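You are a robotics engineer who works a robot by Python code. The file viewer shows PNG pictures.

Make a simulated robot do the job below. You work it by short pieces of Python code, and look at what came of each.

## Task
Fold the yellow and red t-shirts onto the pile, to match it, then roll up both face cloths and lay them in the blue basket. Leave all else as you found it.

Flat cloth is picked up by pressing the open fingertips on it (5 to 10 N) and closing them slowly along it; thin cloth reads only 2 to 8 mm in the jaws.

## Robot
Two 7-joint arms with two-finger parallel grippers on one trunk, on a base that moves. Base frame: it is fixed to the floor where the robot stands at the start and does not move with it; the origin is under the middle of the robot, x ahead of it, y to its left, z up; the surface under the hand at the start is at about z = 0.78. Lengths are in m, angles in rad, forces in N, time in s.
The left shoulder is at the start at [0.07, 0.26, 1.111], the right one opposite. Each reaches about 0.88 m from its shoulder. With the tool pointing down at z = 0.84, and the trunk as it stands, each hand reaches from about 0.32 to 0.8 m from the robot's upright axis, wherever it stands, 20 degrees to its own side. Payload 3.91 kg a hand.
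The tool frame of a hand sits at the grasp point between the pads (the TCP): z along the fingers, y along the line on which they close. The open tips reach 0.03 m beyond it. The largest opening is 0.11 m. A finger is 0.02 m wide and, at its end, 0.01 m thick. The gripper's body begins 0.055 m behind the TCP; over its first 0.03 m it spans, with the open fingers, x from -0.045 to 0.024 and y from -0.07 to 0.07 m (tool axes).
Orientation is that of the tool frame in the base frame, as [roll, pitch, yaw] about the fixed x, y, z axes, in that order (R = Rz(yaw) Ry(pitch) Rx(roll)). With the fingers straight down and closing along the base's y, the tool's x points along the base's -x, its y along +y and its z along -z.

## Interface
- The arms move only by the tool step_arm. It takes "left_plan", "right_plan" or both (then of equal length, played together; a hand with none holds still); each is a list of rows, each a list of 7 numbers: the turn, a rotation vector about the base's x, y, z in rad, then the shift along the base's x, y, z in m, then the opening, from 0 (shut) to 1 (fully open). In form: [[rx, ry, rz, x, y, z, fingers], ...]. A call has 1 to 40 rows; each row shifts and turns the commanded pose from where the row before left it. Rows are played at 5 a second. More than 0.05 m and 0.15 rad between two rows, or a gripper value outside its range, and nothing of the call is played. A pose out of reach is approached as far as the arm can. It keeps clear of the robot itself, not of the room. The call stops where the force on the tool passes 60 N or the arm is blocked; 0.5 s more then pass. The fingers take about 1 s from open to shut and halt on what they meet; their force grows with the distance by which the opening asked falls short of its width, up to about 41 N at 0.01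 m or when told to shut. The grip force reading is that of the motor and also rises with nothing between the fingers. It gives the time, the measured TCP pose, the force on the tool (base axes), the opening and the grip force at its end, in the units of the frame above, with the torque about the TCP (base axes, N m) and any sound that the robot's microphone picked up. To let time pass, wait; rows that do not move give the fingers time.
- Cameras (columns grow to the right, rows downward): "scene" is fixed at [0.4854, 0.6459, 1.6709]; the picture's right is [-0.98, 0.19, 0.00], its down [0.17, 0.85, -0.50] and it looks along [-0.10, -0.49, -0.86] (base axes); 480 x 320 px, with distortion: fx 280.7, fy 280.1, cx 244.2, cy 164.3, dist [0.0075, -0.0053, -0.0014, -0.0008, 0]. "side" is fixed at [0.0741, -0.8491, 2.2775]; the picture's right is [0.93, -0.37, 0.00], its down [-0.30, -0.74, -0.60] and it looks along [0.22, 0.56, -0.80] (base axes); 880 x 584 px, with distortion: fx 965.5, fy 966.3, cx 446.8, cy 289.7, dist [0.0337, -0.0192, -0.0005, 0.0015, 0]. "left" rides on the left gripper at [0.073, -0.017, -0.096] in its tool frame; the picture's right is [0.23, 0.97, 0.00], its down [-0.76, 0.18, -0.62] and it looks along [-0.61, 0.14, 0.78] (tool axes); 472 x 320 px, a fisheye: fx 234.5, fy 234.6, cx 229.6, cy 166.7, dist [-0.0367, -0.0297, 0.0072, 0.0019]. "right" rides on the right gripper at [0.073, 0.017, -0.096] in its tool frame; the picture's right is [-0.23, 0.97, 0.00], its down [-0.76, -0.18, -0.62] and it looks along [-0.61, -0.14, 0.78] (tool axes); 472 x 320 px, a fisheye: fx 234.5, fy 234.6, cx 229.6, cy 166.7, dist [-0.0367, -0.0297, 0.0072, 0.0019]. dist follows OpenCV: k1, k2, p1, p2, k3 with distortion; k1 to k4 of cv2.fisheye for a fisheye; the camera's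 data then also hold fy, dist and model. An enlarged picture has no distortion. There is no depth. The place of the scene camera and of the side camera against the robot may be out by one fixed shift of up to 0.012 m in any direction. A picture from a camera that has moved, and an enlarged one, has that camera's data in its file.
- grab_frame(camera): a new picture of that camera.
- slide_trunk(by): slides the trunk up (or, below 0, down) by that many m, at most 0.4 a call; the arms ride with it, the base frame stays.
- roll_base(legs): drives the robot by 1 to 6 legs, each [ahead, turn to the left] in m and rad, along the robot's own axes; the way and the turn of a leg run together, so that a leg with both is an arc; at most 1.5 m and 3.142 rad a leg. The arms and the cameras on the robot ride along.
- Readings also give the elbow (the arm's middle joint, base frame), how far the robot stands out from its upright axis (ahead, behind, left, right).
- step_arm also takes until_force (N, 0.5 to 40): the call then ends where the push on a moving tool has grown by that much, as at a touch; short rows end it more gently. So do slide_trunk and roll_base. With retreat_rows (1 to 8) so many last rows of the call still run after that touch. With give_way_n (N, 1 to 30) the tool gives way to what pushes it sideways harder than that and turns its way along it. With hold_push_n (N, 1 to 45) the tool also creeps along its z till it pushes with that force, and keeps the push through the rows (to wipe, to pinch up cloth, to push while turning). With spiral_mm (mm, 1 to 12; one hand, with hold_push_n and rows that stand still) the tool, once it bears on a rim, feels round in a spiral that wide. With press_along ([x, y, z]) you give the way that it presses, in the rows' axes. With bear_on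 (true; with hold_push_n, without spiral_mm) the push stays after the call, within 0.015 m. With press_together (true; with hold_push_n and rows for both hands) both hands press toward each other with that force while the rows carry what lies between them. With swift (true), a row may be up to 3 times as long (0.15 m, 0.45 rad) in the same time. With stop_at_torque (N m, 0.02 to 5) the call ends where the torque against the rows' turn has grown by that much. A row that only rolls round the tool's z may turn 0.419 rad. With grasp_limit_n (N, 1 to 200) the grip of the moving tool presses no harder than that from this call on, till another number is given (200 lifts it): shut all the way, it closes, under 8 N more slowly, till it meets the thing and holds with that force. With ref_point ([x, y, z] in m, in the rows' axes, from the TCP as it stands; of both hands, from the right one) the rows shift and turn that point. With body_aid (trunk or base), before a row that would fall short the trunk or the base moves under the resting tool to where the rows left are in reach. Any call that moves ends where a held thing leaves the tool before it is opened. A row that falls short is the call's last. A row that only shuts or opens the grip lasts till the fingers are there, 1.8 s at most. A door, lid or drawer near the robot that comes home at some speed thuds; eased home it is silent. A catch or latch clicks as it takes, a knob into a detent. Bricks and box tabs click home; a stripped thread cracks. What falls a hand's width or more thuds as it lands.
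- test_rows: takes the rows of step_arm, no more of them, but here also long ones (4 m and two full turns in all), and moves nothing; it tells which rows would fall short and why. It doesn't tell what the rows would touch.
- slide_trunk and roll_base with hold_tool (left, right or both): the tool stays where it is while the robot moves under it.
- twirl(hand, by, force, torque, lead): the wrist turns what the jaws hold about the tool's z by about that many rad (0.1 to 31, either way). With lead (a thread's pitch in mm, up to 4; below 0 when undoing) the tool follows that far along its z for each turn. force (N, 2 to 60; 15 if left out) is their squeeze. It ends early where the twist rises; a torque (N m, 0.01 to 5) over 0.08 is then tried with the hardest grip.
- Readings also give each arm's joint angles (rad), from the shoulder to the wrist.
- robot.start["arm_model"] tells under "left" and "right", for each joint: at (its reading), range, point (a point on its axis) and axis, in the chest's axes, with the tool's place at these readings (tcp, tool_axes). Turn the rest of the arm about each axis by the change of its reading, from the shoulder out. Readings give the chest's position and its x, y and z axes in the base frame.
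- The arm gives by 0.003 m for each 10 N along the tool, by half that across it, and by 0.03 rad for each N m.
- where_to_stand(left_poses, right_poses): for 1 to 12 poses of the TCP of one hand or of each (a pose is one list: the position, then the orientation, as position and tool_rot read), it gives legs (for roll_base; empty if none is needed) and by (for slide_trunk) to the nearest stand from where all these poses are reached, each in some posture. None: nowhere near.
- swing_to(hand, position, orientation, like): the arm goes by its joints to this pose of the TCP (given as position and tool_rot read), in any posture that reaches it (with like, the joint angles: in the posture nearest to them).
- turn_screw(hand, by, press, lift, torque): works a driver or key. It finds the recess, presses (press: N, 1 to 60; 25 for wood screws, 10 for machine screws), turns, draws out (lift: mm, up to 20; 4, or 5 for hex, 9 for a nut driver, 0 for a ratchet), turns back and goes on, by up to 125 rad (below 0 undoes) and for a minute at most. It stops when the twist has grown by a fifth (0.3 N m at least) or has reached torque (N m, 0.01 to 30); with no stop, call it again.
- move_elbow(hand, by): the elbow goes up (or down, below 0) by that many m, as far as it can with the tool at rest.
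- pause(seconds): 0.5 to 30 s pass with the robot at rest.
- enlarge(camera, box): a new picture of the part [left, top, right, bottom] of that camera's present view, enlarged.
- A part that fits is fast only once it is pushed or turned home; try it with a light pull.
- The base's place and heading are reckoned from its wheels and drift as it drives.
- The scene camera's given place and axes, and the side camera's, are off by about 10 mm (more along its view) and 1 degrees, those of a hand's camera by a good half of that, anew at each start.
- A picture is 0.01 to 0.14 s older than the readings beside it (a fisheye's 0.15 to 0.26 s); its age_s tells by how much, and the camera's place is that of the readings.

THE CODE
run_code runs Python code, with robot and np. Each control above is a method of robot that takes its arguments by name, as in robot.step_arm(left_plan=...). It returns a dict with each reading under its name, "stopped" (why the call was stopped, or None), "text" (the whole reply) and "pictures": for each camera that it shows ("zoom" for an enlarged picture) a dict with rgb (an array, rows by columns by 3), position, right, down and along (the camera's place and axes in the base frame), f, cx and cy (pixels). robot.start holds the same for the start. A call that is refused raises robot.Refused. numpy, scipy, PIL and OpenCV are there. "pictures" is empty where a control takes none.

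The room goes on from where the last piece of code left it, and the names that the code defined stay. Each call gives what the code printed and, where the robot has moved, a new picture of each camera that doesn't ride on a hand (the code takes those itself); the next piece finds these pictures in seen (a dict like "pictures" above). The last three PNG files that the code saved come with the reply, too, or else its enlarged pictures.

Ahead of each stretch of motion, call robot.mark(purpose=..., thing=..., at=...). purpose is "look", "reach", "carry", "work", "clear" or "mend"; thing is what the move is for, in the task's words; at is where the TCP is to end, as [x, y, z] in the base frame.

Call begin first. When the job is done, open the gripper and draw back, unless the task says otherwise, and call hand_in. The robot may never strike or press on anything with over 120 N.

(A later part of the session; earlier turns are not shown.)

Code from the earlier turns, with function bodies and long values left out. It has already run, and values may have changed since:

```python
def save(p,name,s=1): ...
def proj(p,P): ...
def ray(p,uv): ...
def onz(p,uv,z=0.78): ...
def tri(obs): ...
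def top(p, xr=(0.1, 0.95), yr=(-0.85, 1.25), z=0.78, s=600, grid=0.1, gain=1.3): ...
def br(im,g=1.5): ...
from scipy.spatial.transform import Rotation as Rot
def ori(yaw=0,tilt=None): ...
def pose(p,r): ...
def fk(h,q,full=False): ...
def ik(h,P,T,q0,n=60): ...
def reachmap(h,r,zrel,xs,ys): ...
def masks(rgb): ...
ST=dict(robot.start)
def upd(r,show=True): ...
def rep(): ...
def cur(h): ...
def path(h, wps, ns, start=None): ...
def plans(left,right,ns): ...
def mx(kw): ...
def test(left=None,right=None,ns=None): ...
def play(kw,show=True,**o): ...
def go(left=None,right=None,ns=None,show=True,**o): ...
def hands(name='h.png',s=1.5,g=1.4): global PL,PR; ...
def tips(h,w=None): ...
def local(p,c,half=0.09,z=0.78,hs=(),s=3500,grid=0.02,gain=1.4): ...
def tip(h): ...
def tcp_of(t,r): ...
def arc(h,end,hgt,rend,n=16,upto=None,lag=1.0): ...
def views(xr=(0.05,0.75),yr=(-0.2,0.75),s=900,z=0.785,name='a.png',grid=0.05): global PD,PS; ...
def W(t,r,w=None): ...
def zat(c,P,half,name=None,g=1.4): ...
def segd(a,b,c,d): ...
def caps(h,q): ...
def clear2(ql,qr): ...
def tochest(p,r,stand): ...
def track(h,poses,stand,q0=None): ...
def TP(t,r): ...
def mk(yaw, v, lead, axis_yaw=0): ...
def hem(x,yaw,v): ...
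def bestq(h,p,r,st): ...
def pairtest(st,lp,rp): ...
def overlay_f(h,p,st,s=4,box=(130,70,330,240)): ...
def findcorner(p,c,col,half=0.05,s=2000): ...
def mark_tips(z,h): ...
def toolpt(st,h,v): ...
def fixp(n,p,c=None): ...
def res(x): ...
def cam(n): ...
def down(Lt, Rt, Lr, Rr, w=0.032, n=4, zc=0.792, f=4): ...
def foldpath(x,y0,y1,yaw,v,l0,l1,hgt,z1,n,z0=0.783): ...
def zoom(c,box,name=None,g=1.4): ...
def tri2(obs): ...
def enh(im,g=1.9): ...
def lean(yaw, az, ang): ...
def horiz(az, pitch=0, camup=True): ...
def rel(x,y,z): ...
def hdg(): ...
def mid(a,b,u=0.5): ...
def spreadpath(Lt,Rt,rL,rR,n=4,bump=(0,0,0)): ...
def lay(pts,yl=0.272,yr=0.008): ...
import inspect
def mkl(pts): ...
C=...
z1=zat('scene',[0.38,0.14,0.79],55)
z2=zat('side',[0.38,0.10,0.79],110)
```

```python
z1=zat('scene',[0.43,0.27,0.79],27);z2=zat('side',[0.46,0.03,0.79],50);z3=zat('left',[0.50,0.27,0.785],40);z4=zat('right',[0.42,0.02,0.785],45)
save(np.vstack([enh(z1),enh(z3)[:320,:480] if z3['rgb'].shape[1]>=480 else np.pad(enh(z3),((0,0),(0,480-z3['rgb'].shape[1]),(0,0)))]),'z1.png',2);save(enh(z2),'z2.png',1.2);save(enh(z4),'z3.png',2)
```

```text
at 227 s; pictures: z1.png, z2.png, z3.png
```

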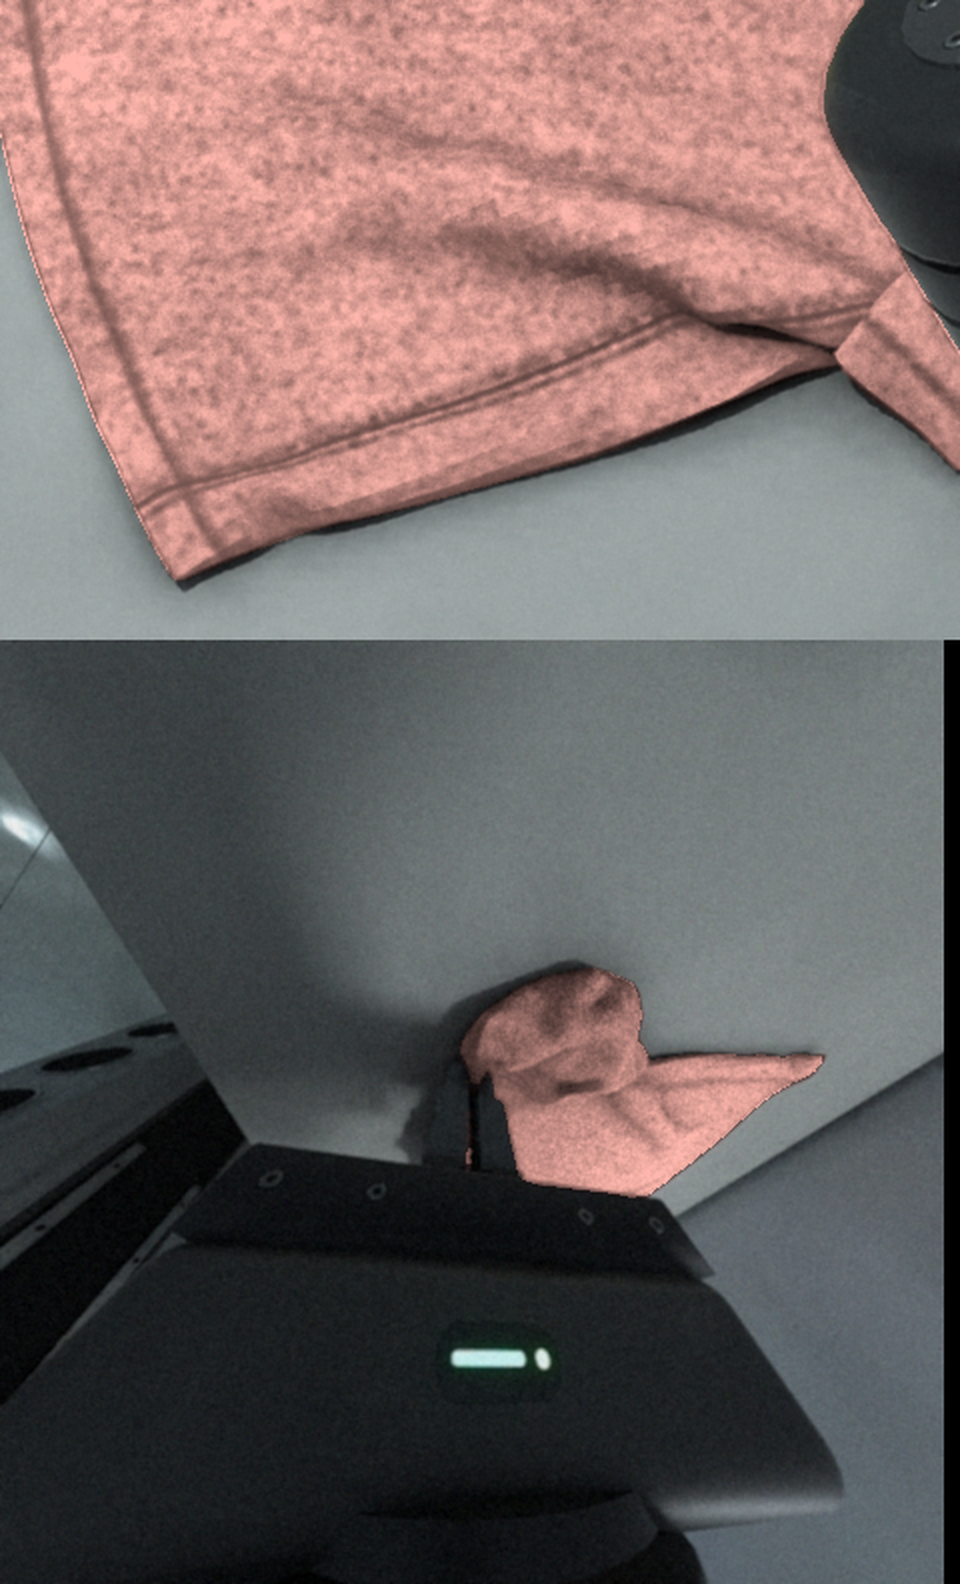

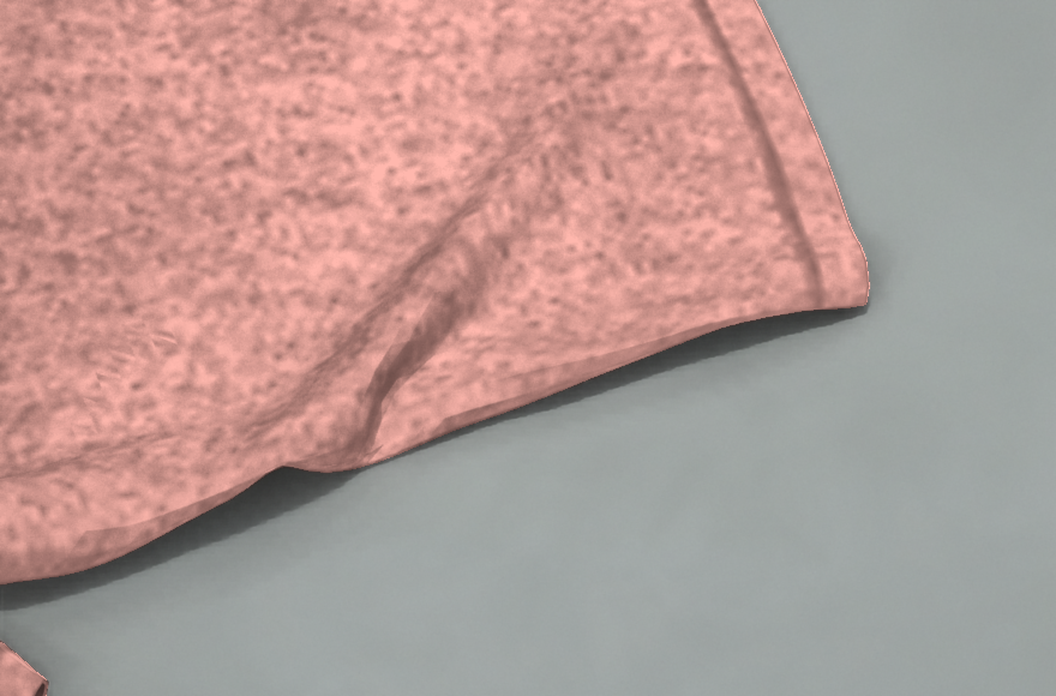

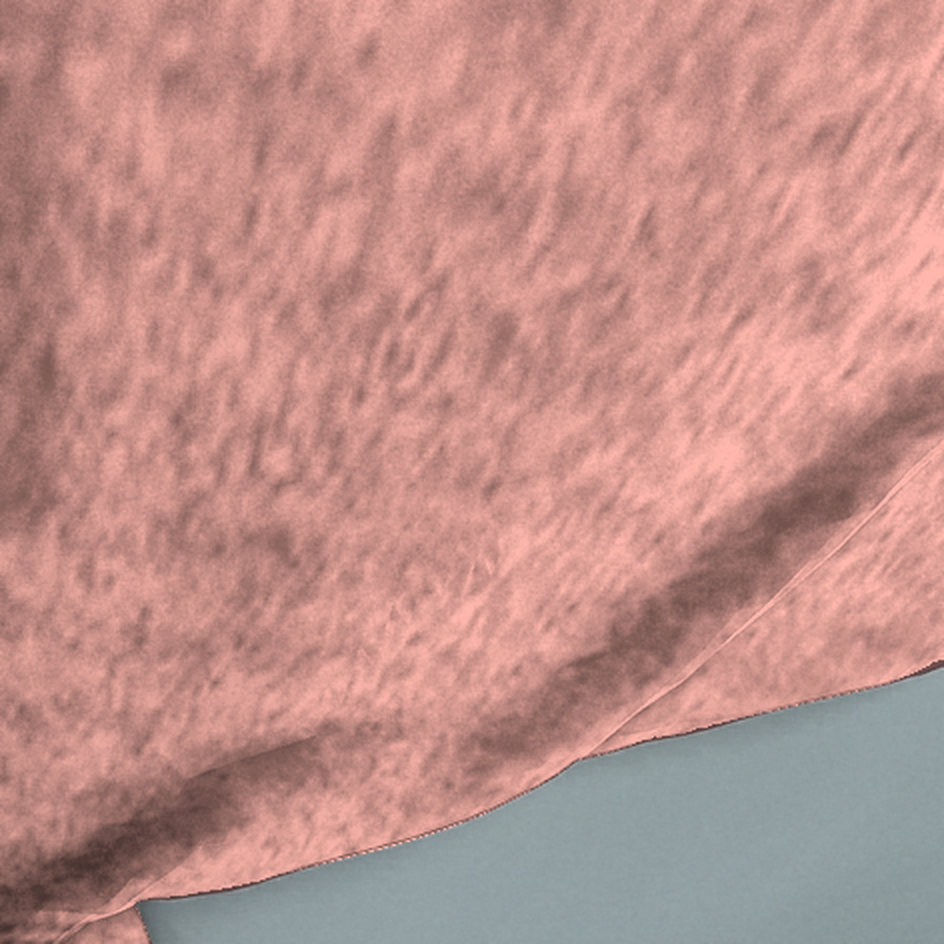

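```python
robot.mark(purpose='work',thing='red t-shirt',at=[0.143,0.13,0.826])
upd(robot.roll_base(legs=[[-0.06,0]]))
print(ST['robot x, y, heading'])
views(xr=(0.05,0.65),yr=(-0.2,0.5));hands()
```

```text
t 228.2 stopped None
  left [0.1437 0.2652 0.826 ] rv [  8.   -7.6 -91.7] F [-0.1, -0.6, 0.3] w 0.0034 gf 13.6 q [ 1.31  0.16 -2.32  2.33 -1.23 -0.88  2.  ] el [0.271, 0.417, 1.167]
  right [ 0.1437 -0.0018  0.826 ] rv [  7.6  -7.9 -89.8] F [0.6, 0.3, -0.6] w 0.0023 gf 41.0 q [ 1.34 -0.29 -2.42  2.28 -1.28 -0.73 -0.36] el [0.318, -0.011, 1.179]
[-0.107, 0.0567, 0.15]
at 229 s; pictures: scene, side, a.png, h.png
```

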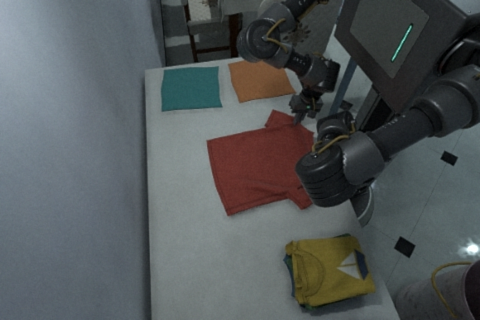

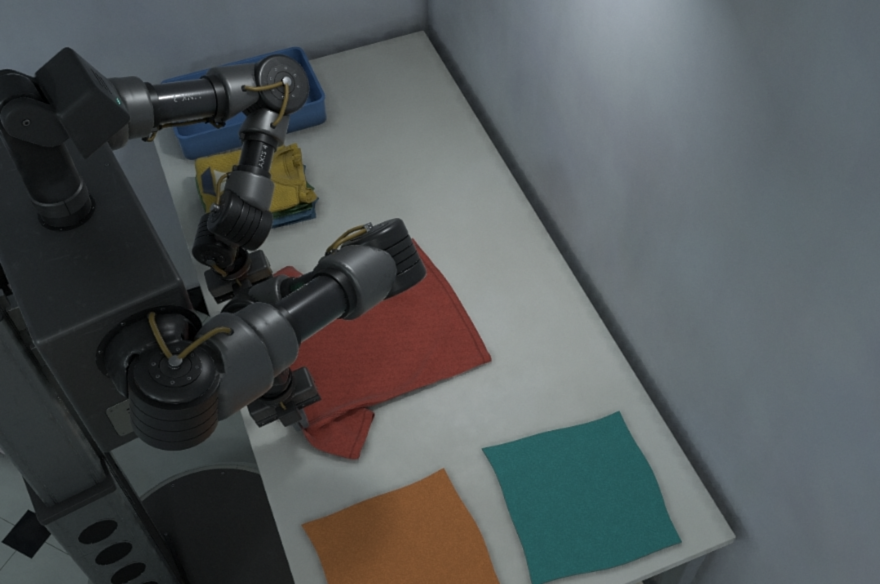

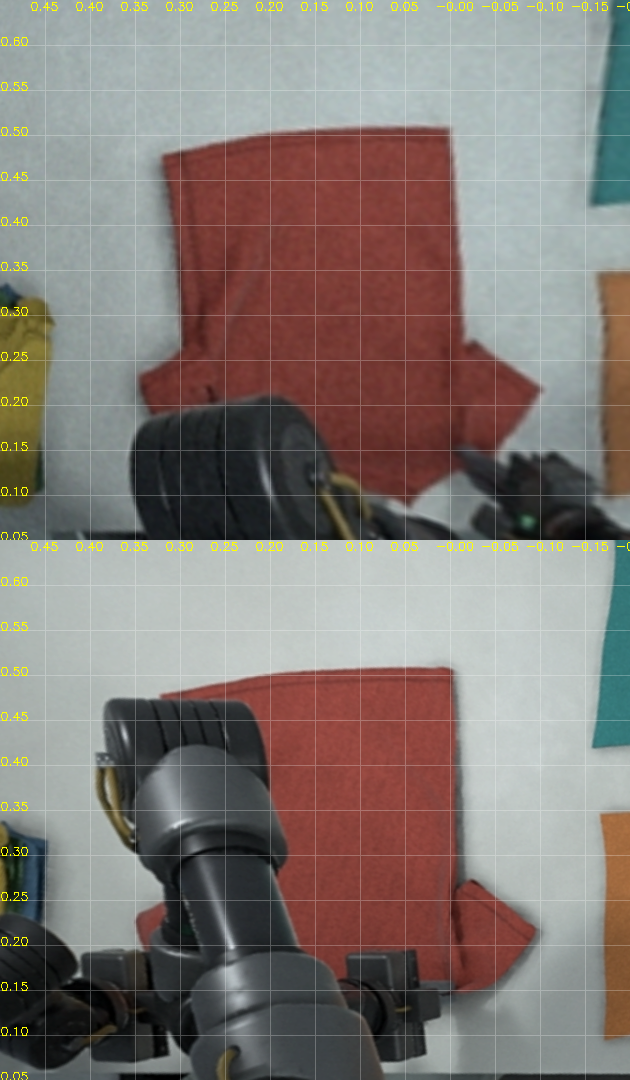

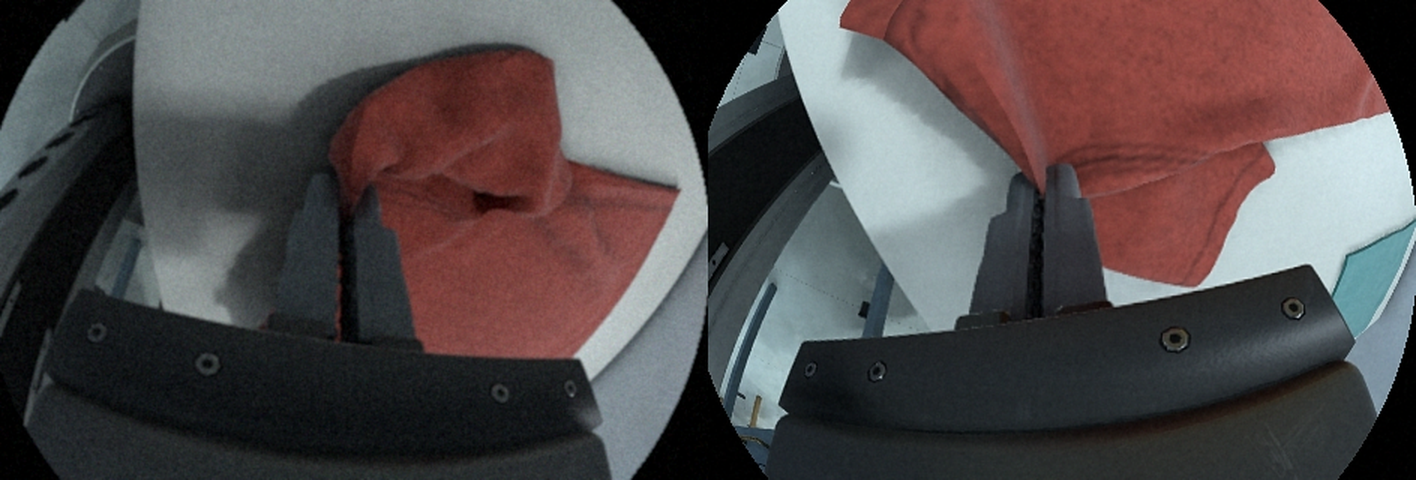

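```python
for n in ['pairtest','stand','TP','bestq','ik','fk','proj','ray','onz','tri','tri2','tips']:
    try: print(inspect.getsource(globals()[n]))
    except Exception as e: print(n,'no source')
p=cam('left');uv=proj(p,np.array([0.19,0.31,0.795]));print(uv)
z=zoom('left',[200,10,420,170]);save(enh(z),'z1.png',2);print(z['rgb'].shape)
z2=zat('scene',[0.22,0.30,0.79],27);save(enh(z2),'z2.png',2)
```

```text
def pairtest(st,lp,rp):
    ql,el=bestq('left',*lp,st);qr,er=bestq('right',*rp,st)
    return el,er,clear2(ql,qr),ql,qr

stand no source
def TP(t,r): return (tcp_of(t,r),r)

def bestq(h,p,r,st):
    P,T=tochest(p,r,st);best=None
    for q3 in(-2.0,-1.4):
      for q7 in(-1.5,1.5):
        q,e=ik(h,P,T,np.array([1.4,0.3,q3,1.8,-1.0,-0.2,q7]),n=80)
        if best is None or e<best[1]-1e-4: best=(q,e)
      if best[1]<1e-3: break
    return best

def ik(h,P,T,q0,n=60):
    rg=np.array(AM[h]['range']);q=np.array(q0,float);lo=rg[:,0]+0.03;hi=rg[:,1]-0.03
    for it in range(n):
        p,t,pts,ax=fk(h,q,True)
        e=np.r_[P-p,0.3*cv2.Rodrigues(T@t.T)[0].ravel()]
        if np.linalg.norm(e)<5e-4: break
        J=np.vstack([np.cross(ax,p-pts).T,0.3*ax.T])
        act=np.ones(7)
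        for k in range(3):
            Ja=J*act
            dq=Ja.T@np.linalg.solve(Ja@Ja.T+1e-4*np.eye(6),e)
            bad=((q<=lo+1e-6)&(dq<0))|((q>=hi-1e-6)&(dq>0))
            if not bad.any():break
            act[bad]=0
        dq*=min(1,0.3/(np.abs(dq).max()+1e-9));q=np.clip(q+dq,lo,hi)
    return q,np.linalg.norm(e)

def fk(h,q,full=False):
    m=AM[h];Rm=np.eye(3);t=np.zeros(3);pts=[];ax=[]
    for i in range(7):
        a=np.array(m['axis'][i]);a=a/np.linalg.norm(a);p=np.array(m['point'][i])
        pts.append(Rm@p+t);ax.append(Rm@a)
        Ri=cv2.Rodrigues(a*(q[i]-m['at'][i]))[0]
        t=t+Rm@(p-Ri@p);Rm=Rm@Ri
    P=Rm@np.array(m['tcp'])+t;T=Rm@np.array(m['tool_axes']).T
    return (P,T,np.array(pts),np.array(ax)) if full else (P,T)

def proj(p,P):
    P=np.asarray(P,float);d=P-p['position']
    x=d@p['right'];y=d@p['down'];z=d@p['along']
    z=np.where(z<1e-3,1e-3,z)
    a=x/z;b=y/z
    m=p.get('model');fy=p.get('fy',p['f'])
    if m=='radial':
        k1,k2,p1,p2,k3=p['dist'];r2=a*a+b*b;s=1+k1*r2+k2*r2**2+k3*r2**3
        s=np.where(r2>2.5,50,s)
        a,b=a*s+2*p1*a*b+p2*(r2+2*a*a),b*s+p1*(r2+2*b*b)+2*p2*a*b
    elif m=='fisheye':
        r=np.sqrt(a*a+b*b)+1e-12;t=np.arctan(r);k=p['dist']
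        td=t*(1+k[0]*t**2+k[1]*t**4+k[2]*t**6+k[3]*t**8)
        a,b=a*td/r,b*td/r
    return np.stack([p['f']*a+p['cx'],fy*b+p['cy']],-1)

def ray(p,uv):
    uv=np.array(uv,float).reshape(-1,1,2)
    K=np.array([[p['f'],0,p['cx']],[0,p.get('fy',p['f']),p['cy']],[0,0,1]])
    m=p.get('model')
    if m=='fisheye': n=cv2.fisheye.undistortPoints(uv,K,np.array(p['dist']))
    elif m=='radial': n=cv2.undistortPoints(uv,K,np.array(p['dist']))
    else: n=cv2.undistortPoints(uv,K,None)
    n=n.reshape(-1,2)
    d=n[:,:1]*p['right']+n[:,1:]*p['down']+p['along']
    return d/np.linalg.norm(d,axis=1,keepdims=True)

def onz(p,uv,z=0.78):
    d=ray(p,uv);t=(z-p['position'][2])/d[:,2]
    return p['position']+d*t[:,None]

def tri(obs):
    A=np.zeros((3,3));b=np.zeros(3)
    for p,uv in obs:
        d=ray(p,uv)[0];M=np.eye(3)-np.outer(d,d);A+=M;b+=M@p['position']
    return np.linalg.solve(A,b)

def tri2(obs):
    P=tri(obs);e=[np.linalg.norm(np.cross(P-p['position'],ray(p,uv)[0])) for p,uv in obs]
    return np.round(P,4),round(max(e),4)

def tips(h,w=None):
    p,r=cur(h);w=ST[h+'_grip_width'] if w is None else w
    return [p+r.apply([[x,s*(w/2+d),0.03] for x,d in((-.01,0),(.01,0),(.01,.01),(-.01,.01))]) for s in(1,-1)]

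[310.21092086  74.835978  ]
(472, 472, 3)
at 229 s; pictures: z1.png, z2.png
```

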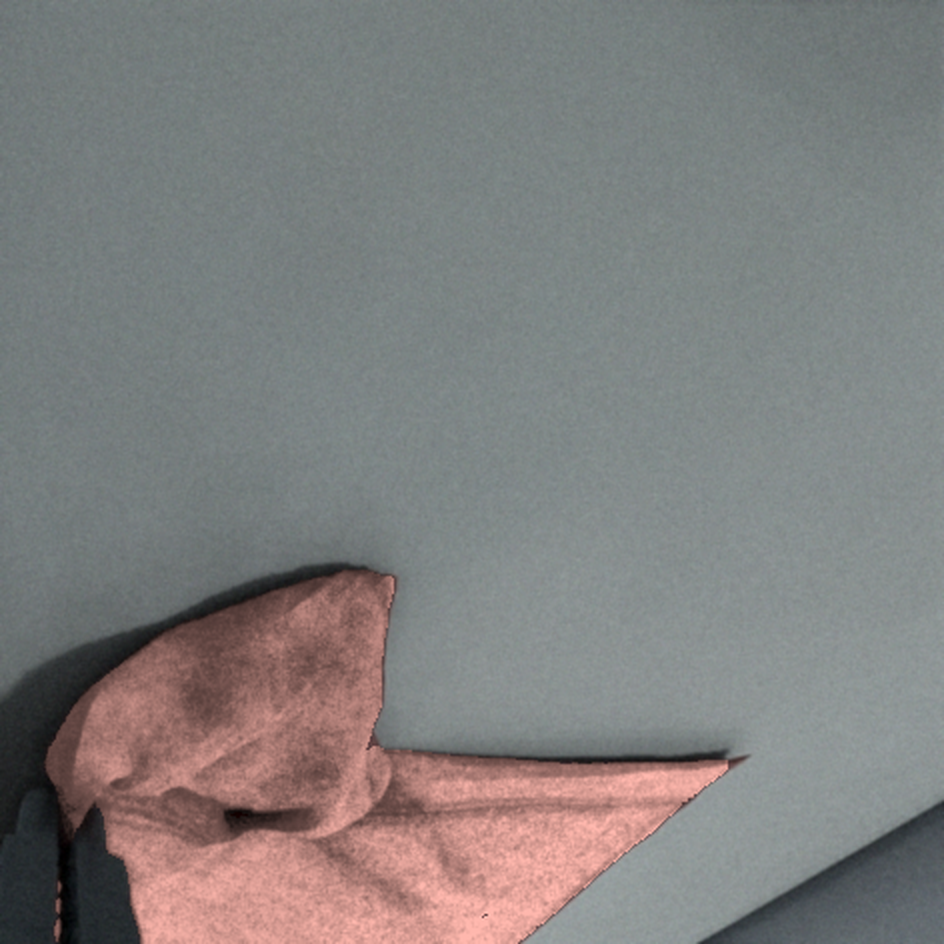

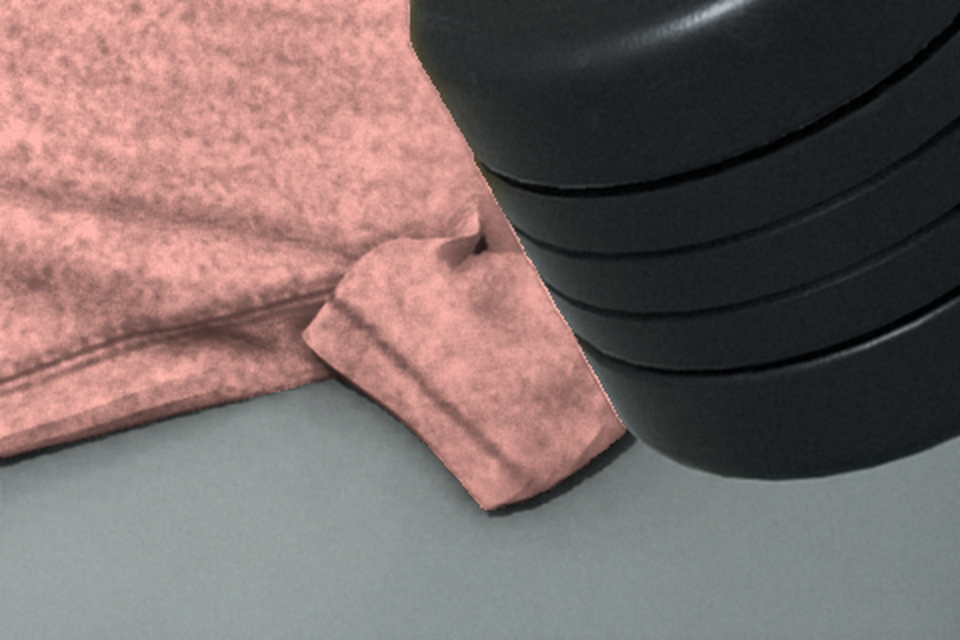

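```python
AX=4.5
def sh(u,v,z=0.0,O=(0.145,0.133)):
    a=np.radians(AX);return np.array([O[0]+u*np.cos(a)-v*np.sin(a),O[1]+u*np.sin(a)+v*np.cos(a),z])
def ish(P,O=(0.145,0.133)):
    a=np.radians(AX);d=np.array(P[:2])-O;return np.round([d[0]*np.cos(a)+d[1]*np.sin(a),-d[0]*np.sin(a)+d[1]*np.cos(a)],4)
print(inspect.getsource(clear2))
def evalstand(st,seq):
    out=[pairtest(st,l,r)[:3] for l,r in seq];return np.round(np.array(out),3)
for yr_ in(0,-180):
  seq=[(TP(sh(0.095,0.195,0.783),mk(180,0,-4,AX)),TP(sh(0.335,0.148,0.783),mk(yr_,0,-3,AX))),
     (TP(sh(0.065,0.09,0.93),mk(180,0,-15,AX)),TP(sh(0.335,0.09,0.84),mk(yr_,0,-15,AX))),
     (TP(sh(0.055,-0.065,0.803),mk(180,0,-30,AX)),TP(sh(0.335,0.025,0.803),mk(yr_,0,-30,AX)))]
  for st in[(-0.107,0.057,8.6,1.284),(-0.107,0.057,20,1.284),(-0.107,0.057,30,1.284),(-0.107,0.057,20,1.2),(-0.107,0.057,30,1.2)]:
    print(yr_,st,evalstand(stand(*st),seq).tolist())
```

```text
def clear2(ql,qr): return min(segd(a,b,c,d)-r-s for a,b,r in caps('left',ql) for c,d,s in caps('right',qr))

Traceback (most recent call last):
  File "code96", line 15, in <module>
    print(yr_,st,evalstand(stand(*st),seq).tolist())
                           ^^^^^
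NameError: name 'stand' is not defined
at 229 s; pictures: none, as the robot has not moved
```

```python
for yr_ in(0,-180):
  seq=[(TP(sh(0.095,0.195,0.783),mk(180,0,-4,AX)),TP(sh(0.335,0.148,0.783),mk(yr_,0,-3,AX))),
     (TP(sh(0.065,0.09,0.93),mk(180,0,-15,AX)),TP(sh(0.335,0.09,0.84),mk(yr_,0,-15,AX))),
     (TP(sh(0.055,-0.065,0.803),mk(180,0,-30,AX)),TP(sh(0.335,0.025,0.803),mk(yr_,0,-30,AX)))]
  for st in[(-0.107,0.057,8.6,1.284),(-0.107,0.057,20,1.284),(-0.107,0.057,30,1.284),(-0.107,0.057,20,1.2),(-0.107,0.057,30,1.2)]:
    print(yr_,st,evalstand(st,seq).tolist())
```

```text
0 (-0.107, 0.057, 8.6, 1.284) [[0.0, 0.091, 0.092], [0.0, 0.0, 0.042], [0.069, 0.0, 0.065]]
0 (-0.107, 0.057, 20, 1.284) [[0.0, 0.02, 0.06], [0.0, 0.0, 0.109], [0.112, 0.0, 0.08]]
0 (-0.107, 0.057, 30, 1.284) [[0.0, 0.0, 0.06], [0.0, 0.0, 0.109], [0.147, 0.0, 0.097]]
0 (-0.107, 0.057, 20, 1.2) [[0.0, 0.003, 0.06], [0.0, 0.0, 0.109], [0.114, 0.0, 0.075]]
0 (-0.107, 0.057, 30, 1.2) [[0.0, 0.0, 0.06], [0.0, 0.0, 0.109], [0.153, 0.0, 0.094]]
-180 (-0.107, 0.057, 8.6, 1.284) [[0.0, 0.089, 0.107], [0.0, 0.0, 0.042], [0.069, 0.0, 0.066]]
-180 (-0.107, 0.057, 20, 1.284) [[0.0, 0.018, 0.067], [0.0, 0.0, 0.123], [0.112, 0.0, 0.13]]
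-180 (-0.107, 0.057, 30, 1.284) [[0.0, 0.0, 0.102], [0.0, 0.0, 0.126], [0.147, 0.0, 0.142]]
-180 (-0.107, 0.057, 20, 1.2) [[0.0, 0.001, 0.068], [0.0, 0.0, 0.127], [0.114, 0.0, 0.126]]
-180 (-0.107, 0.057, 30, 1.2) [[0.0, 0.0, 0.099], [0.0, 0.0, 0.127], [0.153, 0.0, 0.135]]
at 229 s; pictures: none, as the robot has not moved
```

```python
import itertools,time
def foldseq(side,yl,yr,endlean=25):
    s=side
    near=[(sh(0.095 if s>0 else 0.055,s*0.195 if s>0 else s*0.225,0.783),-4*s),(sh(0.065,s*0.09,0.93),-15*s),(sh(0.055,-s*0.06,0.803),-endlean*s)]
    far=[(sh(0.335,s*0.148,0.783),-3*s),(sh(0.335,s*0.09,0.84),-15*s),(sh(0.335,s*0.025,0.803),-endlean*s)]
    if s>0: return [(TP(a,mk(yl,0,la,AX)),TP(b,mk(yr,0,lb,AX))) for (a,la),(b,lb) in zip(near,far)]
    return [(TP(b,mk(yl,0,lb,AX)),TP(a,mk(yr,0,la,AX))) for (a,la),(b,lb) in zip(near,far)]
t0=time.time()
sq=foldseq(1,180,-180);res_=[]
for x,y,hd,cz in itertools.product((-0.11,-0.18),(-0.08,-0.02,0.05),(10,20,30),(1.15,1.28)):
    st=(x,y,hd,cz);e=[bestq('left',*sq[2][0],st)[1],bestq('right',*sq[0][1],st)[1]]
    res_.append((max(e),st,np.round(e,3)))
for r in sorted(res_,key=lambda r:r[0])[:14]: print(r[1],r[2])
print(time.time()-t0)
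```

```text
(-0.11, -0.08, 30, 1.15) [0.037 0.036]
(-0.11, -0.02, 20, 1.15) [0.037 0.052]
(-0.11, -0.08, 30, 1.28) [0.039 0.061]
(-0.18, -0.08, 30, 1.15) [0.045 0.067]
(-0.11, 0.05, 10, 1.15) [0.042 0.07 ]
(-0.18, -0.02, 20, 1.15) [0.038 0.071]
(-0.11, -0.02, 20, 1.28) [0.04  0.072]
(-0.11, -0.02, 30, 1.28) [0.076 0.024]
(-0.11, -0.02, 30, 1.15) [0.076 0.   ]
(-0.11, 0.05, 20, 1.15) [0.083 0.001]
(-0.18, -0.02, 30, 1.15) [0.083 0.042]
(-0.18, -0.02, 30, 1.28) [0.083 0.071]
(-0.18, 0.05, 10, 1.15) [0.038 0.083]
(-0.11, 0.05, 20, 1.28) [0.083 0.023]
4.128533363342285
at 229 s; pictures: none, as the robot has not moved
```

```python
def bestlean(h,P,yaws,vs,leads,st):
    b=None
    for yw,v,l in itertools.product(yaws,vs,leads):
        q,e=bestq(h,*TP(P,mk(yw,v,l,AX)),st)
        if b is None or e<b[0]-1e-3: b=(round(e,3),yw,v,l,np.round(q,2).tolist())
    return b
for st in [(-0.107,0.057,20,1.2),(-0.107,0.057,25,1.11),(-0.107,0.0,25,1.2),(-0.107,-0.03,28,1.15)]:
    print(st)
    for l in(-25,-10,0): print('  L end',l,bestlean('left',sh(0.055,-0.06,0.803),[180],[0,-15,15,25],[l],st))
    print('  R start',bestlean('right',sh(0.335,0.148,0.783),[-180],[0,-10,-20,10],[3],st))
```

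```text
(-0.107, 0.057, 20, 1.2)
  L end -25 (np.float64(0.081), 180, 15, -25, [1.5, -0.37, -1.92, 1.59, -1.44, 0.22, 0.19])
  L end -10 (np.float64(0.02), 180, 15, -10, [1.44, -0.37, -1.85, 1.54, -1.44, 0.16, 0.1])
  L end 0 (np.float64(0.0), 180, 0, 0, [1.41, -0.32, -1.8, 1.81, -1.43, -0.19, 0.29])
  R start (np.float64(0.0), -180, -10, 3, [1.24, -0.37, -0.96, 0.25, -1.23, -0.91, -0.97])
(-0.107, 0.057, 25, 1.11)
  L end -25 (np.float64(0.099), 180, 15, -25, [1.72, -0.37, -1.78, 1.73, -1.44, 0.39, 0.22])
  L end -10 (np.float64(0.04), 180, 15, -10, [1.66, -0.37, -1.72, 1.67, -1.44, 0.33, 0.14])
  L end 0 (np.float64(0.002), 180, 15, 0, [1.6, -0.37, -1.67, 1.63, -1.44, 0.28, 0.08])
  R start (np.float64(0.0), -180, 0, 3, [1.73, -0.28, -2.36, 0.81, -1.07, 0.66, -0.02])
(-0.107, 0.0, 25, 1.2)
  L end -25 (np.float64(0.067), 180, 15, -25, [1.53, -0.37, -1.97, 1.61, -1.44, 0.22, 0.11])
  L end -10 (np.float64(0.006), 180, 15, -10, [1.48, -0.37, -1.9, 1.54, -1.44, 0.18, 0.0])
  L end 0 (np.float64(0.0), 180, 0, 0, [1.43, -0.24, -1.81, 1.86, -1.41, -0.19, 0.18])
  R start (np.float64(0.0), -180, -10, 3, [1.19, -0.37, -0.62, 0.23, -0.88, -1.22, -1.34])
(-0.107, -0.03, 28, 1.15)
  L end -25 (np.float64(0.059), 180, 15, -25, [1.68, -0.37, -1.93, 1.69, -1.44, 0.32, 0.1])
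  L end -10 (np.float64(0.0), 180, 0, -10, [1.65, -0.37, -1.85, 1.86, -1.43, 0.02, 0.23])
  L end 0 (np.float64(0.0), 180, 0, 0, [1.56, -0.21, -1.75, 1.95, -1.41, -0.08, 0.17])
  R start (np.float64(0.0), -180, -20, 3, [1.31, -0.37, -0.99, 0.3, -1.21, -1.02, -0.83])
at 229 s; pictures: none, as the robot has not moved
```

```python
def pre(P,r,dth,dz=0):
    # pose to take now so that after turning the base by dth (deg) and sliding by dz it is (P,r)
    bx,by,_=ST['robot x, y, heading'];Rz=Rot.from_euler('z',-dth,degrees=True);b=np.array([bx,by,0])
    return b+Rz.apply(np.array(P,float)-b)-[0,0,dz],Rz*r
dth=18;dz=-0.10
Lh=pre([0.205,0.355,0.885],mk(180,0,3,AX),dth,dz);Rh=pre([0.465,0.31,0.875],mk(-180,-8,3,AX),dth,dz)
tl,tr=tip('left'),tip('right');rl,rr=cur('left')[1],cur('right')[1]
Lw=[W(tl+[-0.004,0,-0.004],rl,0.014),W(tl+[-0.010,0,0.002],rl,0.028),W(tl+[-0.004,0,0.05],mid(rl,Lh[1],0.05),0.034),W(Lh[0],Lh[1],0.034)]
Rw=[W(tr+[-0.004,0,-0.004],rr,0.014),W(tr+[-0.010,0,0.002],rr,0.028),W(tr+[-0.004,0,0.05],mid(rr,Rh[1],0.05),0.034),W(Rh[0],Rh[1],0.034)]
r=test(Lw,Rw,[2,2,2,14])
```

```text
{'left_plan': (np.float64(0.0269), np.float64(0.121), 20), 'right_plan': (np.float64(0.0486), np.float64(0.122), 20)}
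left hand would fall short: row 8, 9 (row 8: joint 3, 4 at its end (1 is at the shoulder); short by 0.009 m and 0.052 rad; another posture of the arm reaches the last pose; with body_aid the robot looks for a place from which the rows are in reach)
at 229 s; pictures: scene, side
```

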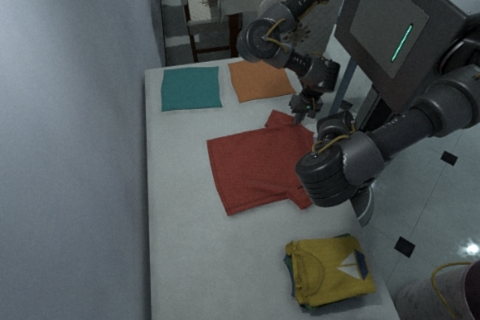

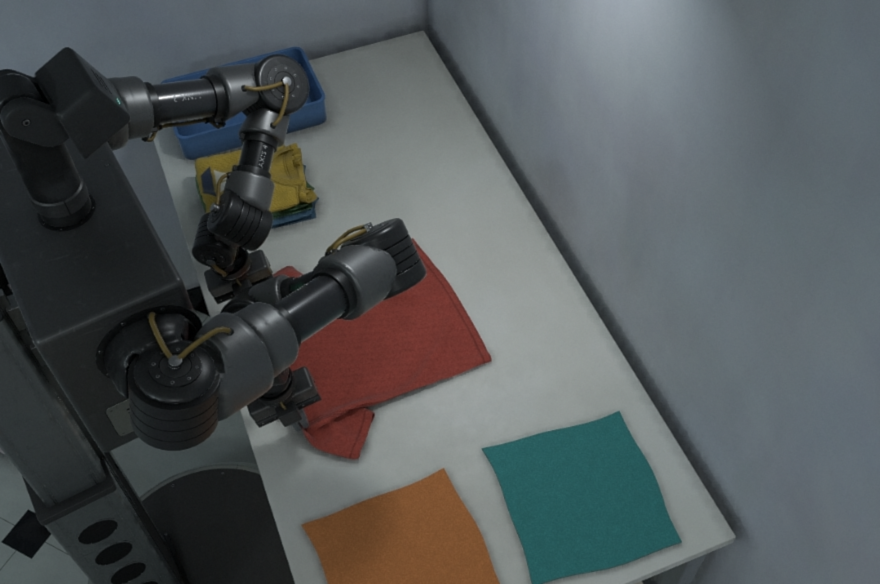

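```python
Lw=[W(tl+[-0.004,0,-0.004],rl,0.014),W(tl+[-0.010,0,0.002],rl,0.028),W(tl+[0.006,0,0.04],lean(258,180,5),0.034),W(Lh[0],Lh[1],0.034)]
r=test(Lw,Rw,[2,2,2,14])
if 'every row' in r['text']:
    robot.mark(purpose='clear',thing='red t-shirt',at=list(tcp_of(*Lh)))
    go(Lw,Rw,[2,2,2,14],show=False)
    robot.mark(purpose='reach',thing='red t-shirt',at=[0.205,0.355,0.915])
    upd(robot.roll_base(legs=[[0,np.radians(dth)]]),False)
    views(xr=(0.05,0.65),yr=(-0.2,0.5));hands();rep()
```

```text
{'left_plan': (np.float64(0.0245), np.float64(0.114), 20), 'right_plan': (np.float64(0.0486), np.float64(0.122), 20)}
every row is in reach
t 235.8 stopped None
  left [0.2052 0.3562 1.0157] rv [   0.2   -5.1 -175.6] F [-0.5, 0.7, 0.1] w 0.0335 gf 0.1 q [ 1.81  0.35 -1.93  2.16 -1.16  0.05 -0.17] el [0.114, 0.572, 1.362]
  right [0.4606 0.3111 1.0049] rv [  12.5   -4.4 -175. ] F [0.2, 0.1, -0.7] w 0.0337 gf 0.0 q [ 1.75 -0.18 -2.14  1.01 -1.2   0.33  0.02] el [0.355, 0.101, 1.335]
at 236 s; pictures: scene, side, a.png, h.png
```

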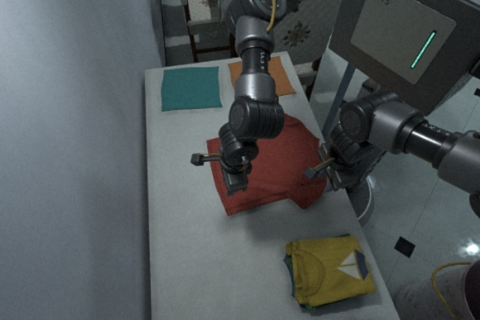

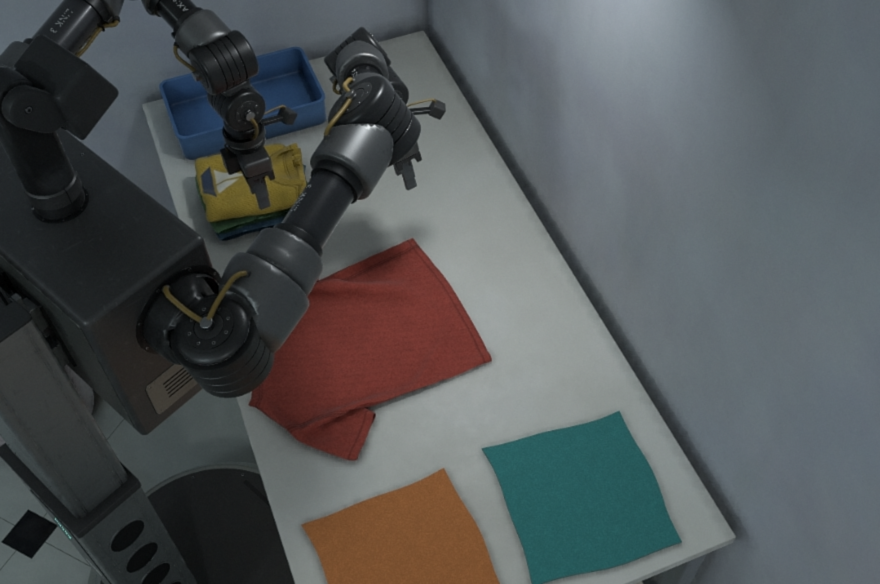

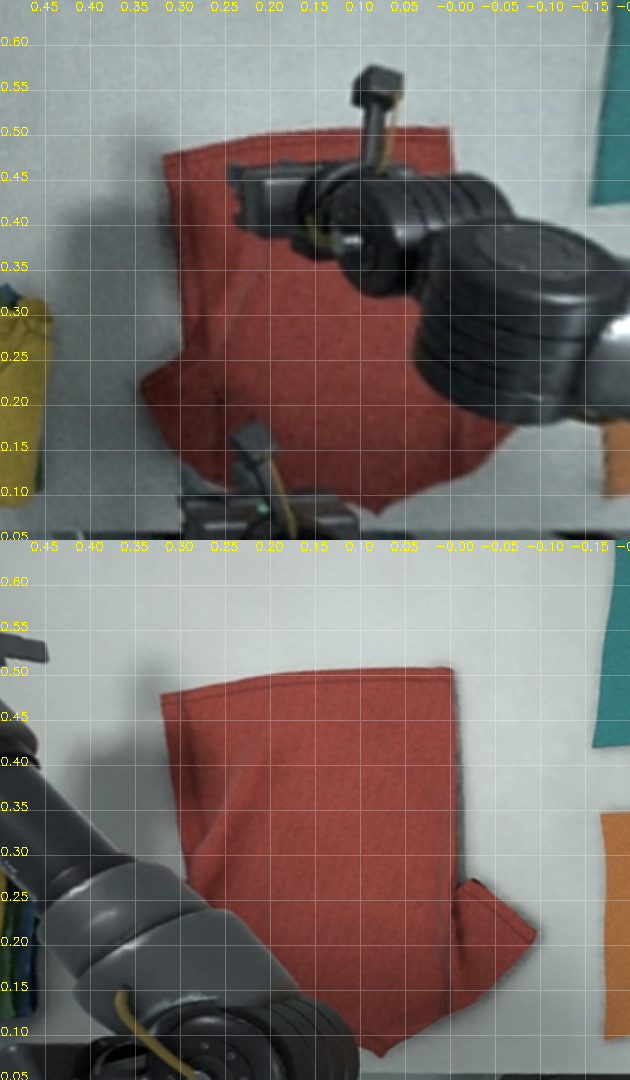

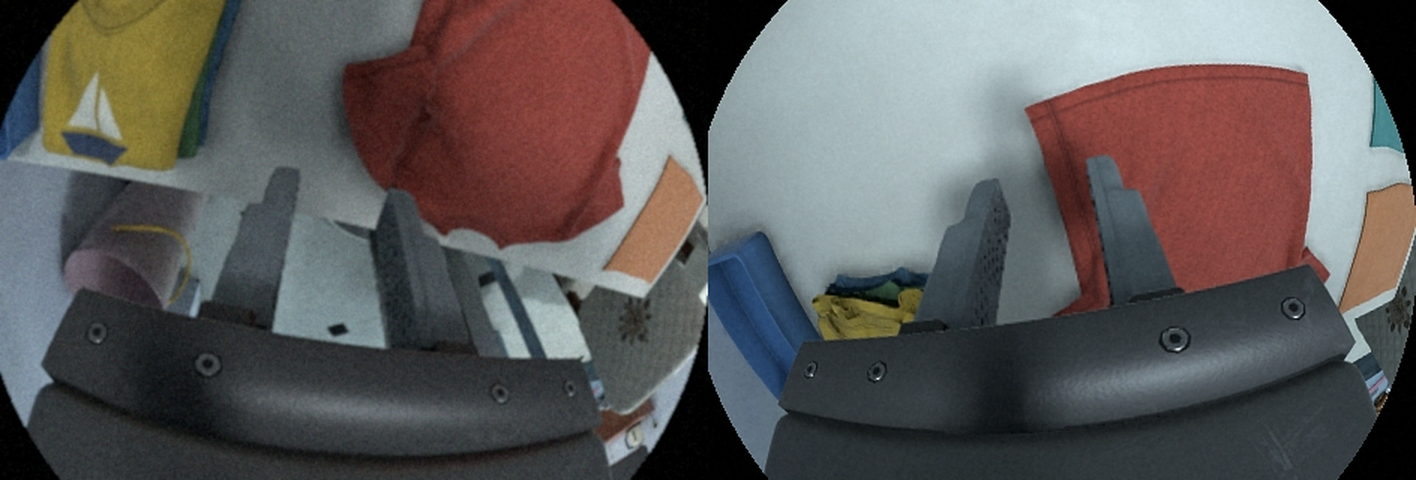

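```python
PL0,PR0=PL,PR
upd(robot.slide_trunk(by=dz))
hands()
a=np.hstack([enh(local(PL,(0.19,0.29),0.11,0.787,['left'],s=3000,gain=1.0)),enh(local(PR,(0.44,0.29),0.11,0.785,['right'],s=3000,gain=1.0))])
save(a,'l.png')
save(enh(top(PL0,(0.05,0.35),(-0.12,0.42),z=0.786,s=2000,grid=0.05,gain=1.0)),'t.png')
```

```text
t 237.6 stopped None
  left [0.2052 0.3556 0.9166] rv [   0.2   -4.9 -175.6] F [-0.5, 0.4, 0.3] w 0.0335 gf 0.1 q [ 1.82  0.35 -1.93  2.16 -1.16  0.05 -0.17] el [0.113, 0.572, 1.262]
  right [0.4609 0.3109 0.9056] rv [  12.5   -4.4 -175. ] F [0.2, -0.5, -1.0] w 0.0337 gf 0.1 q [ 1.75 -0.18 -2.14  1.   -1.21  0.33  0.02] el [0.354, 0.102, 1.235]
at 238 s; pictures: scene, side, h.png, l.png, t.png
```

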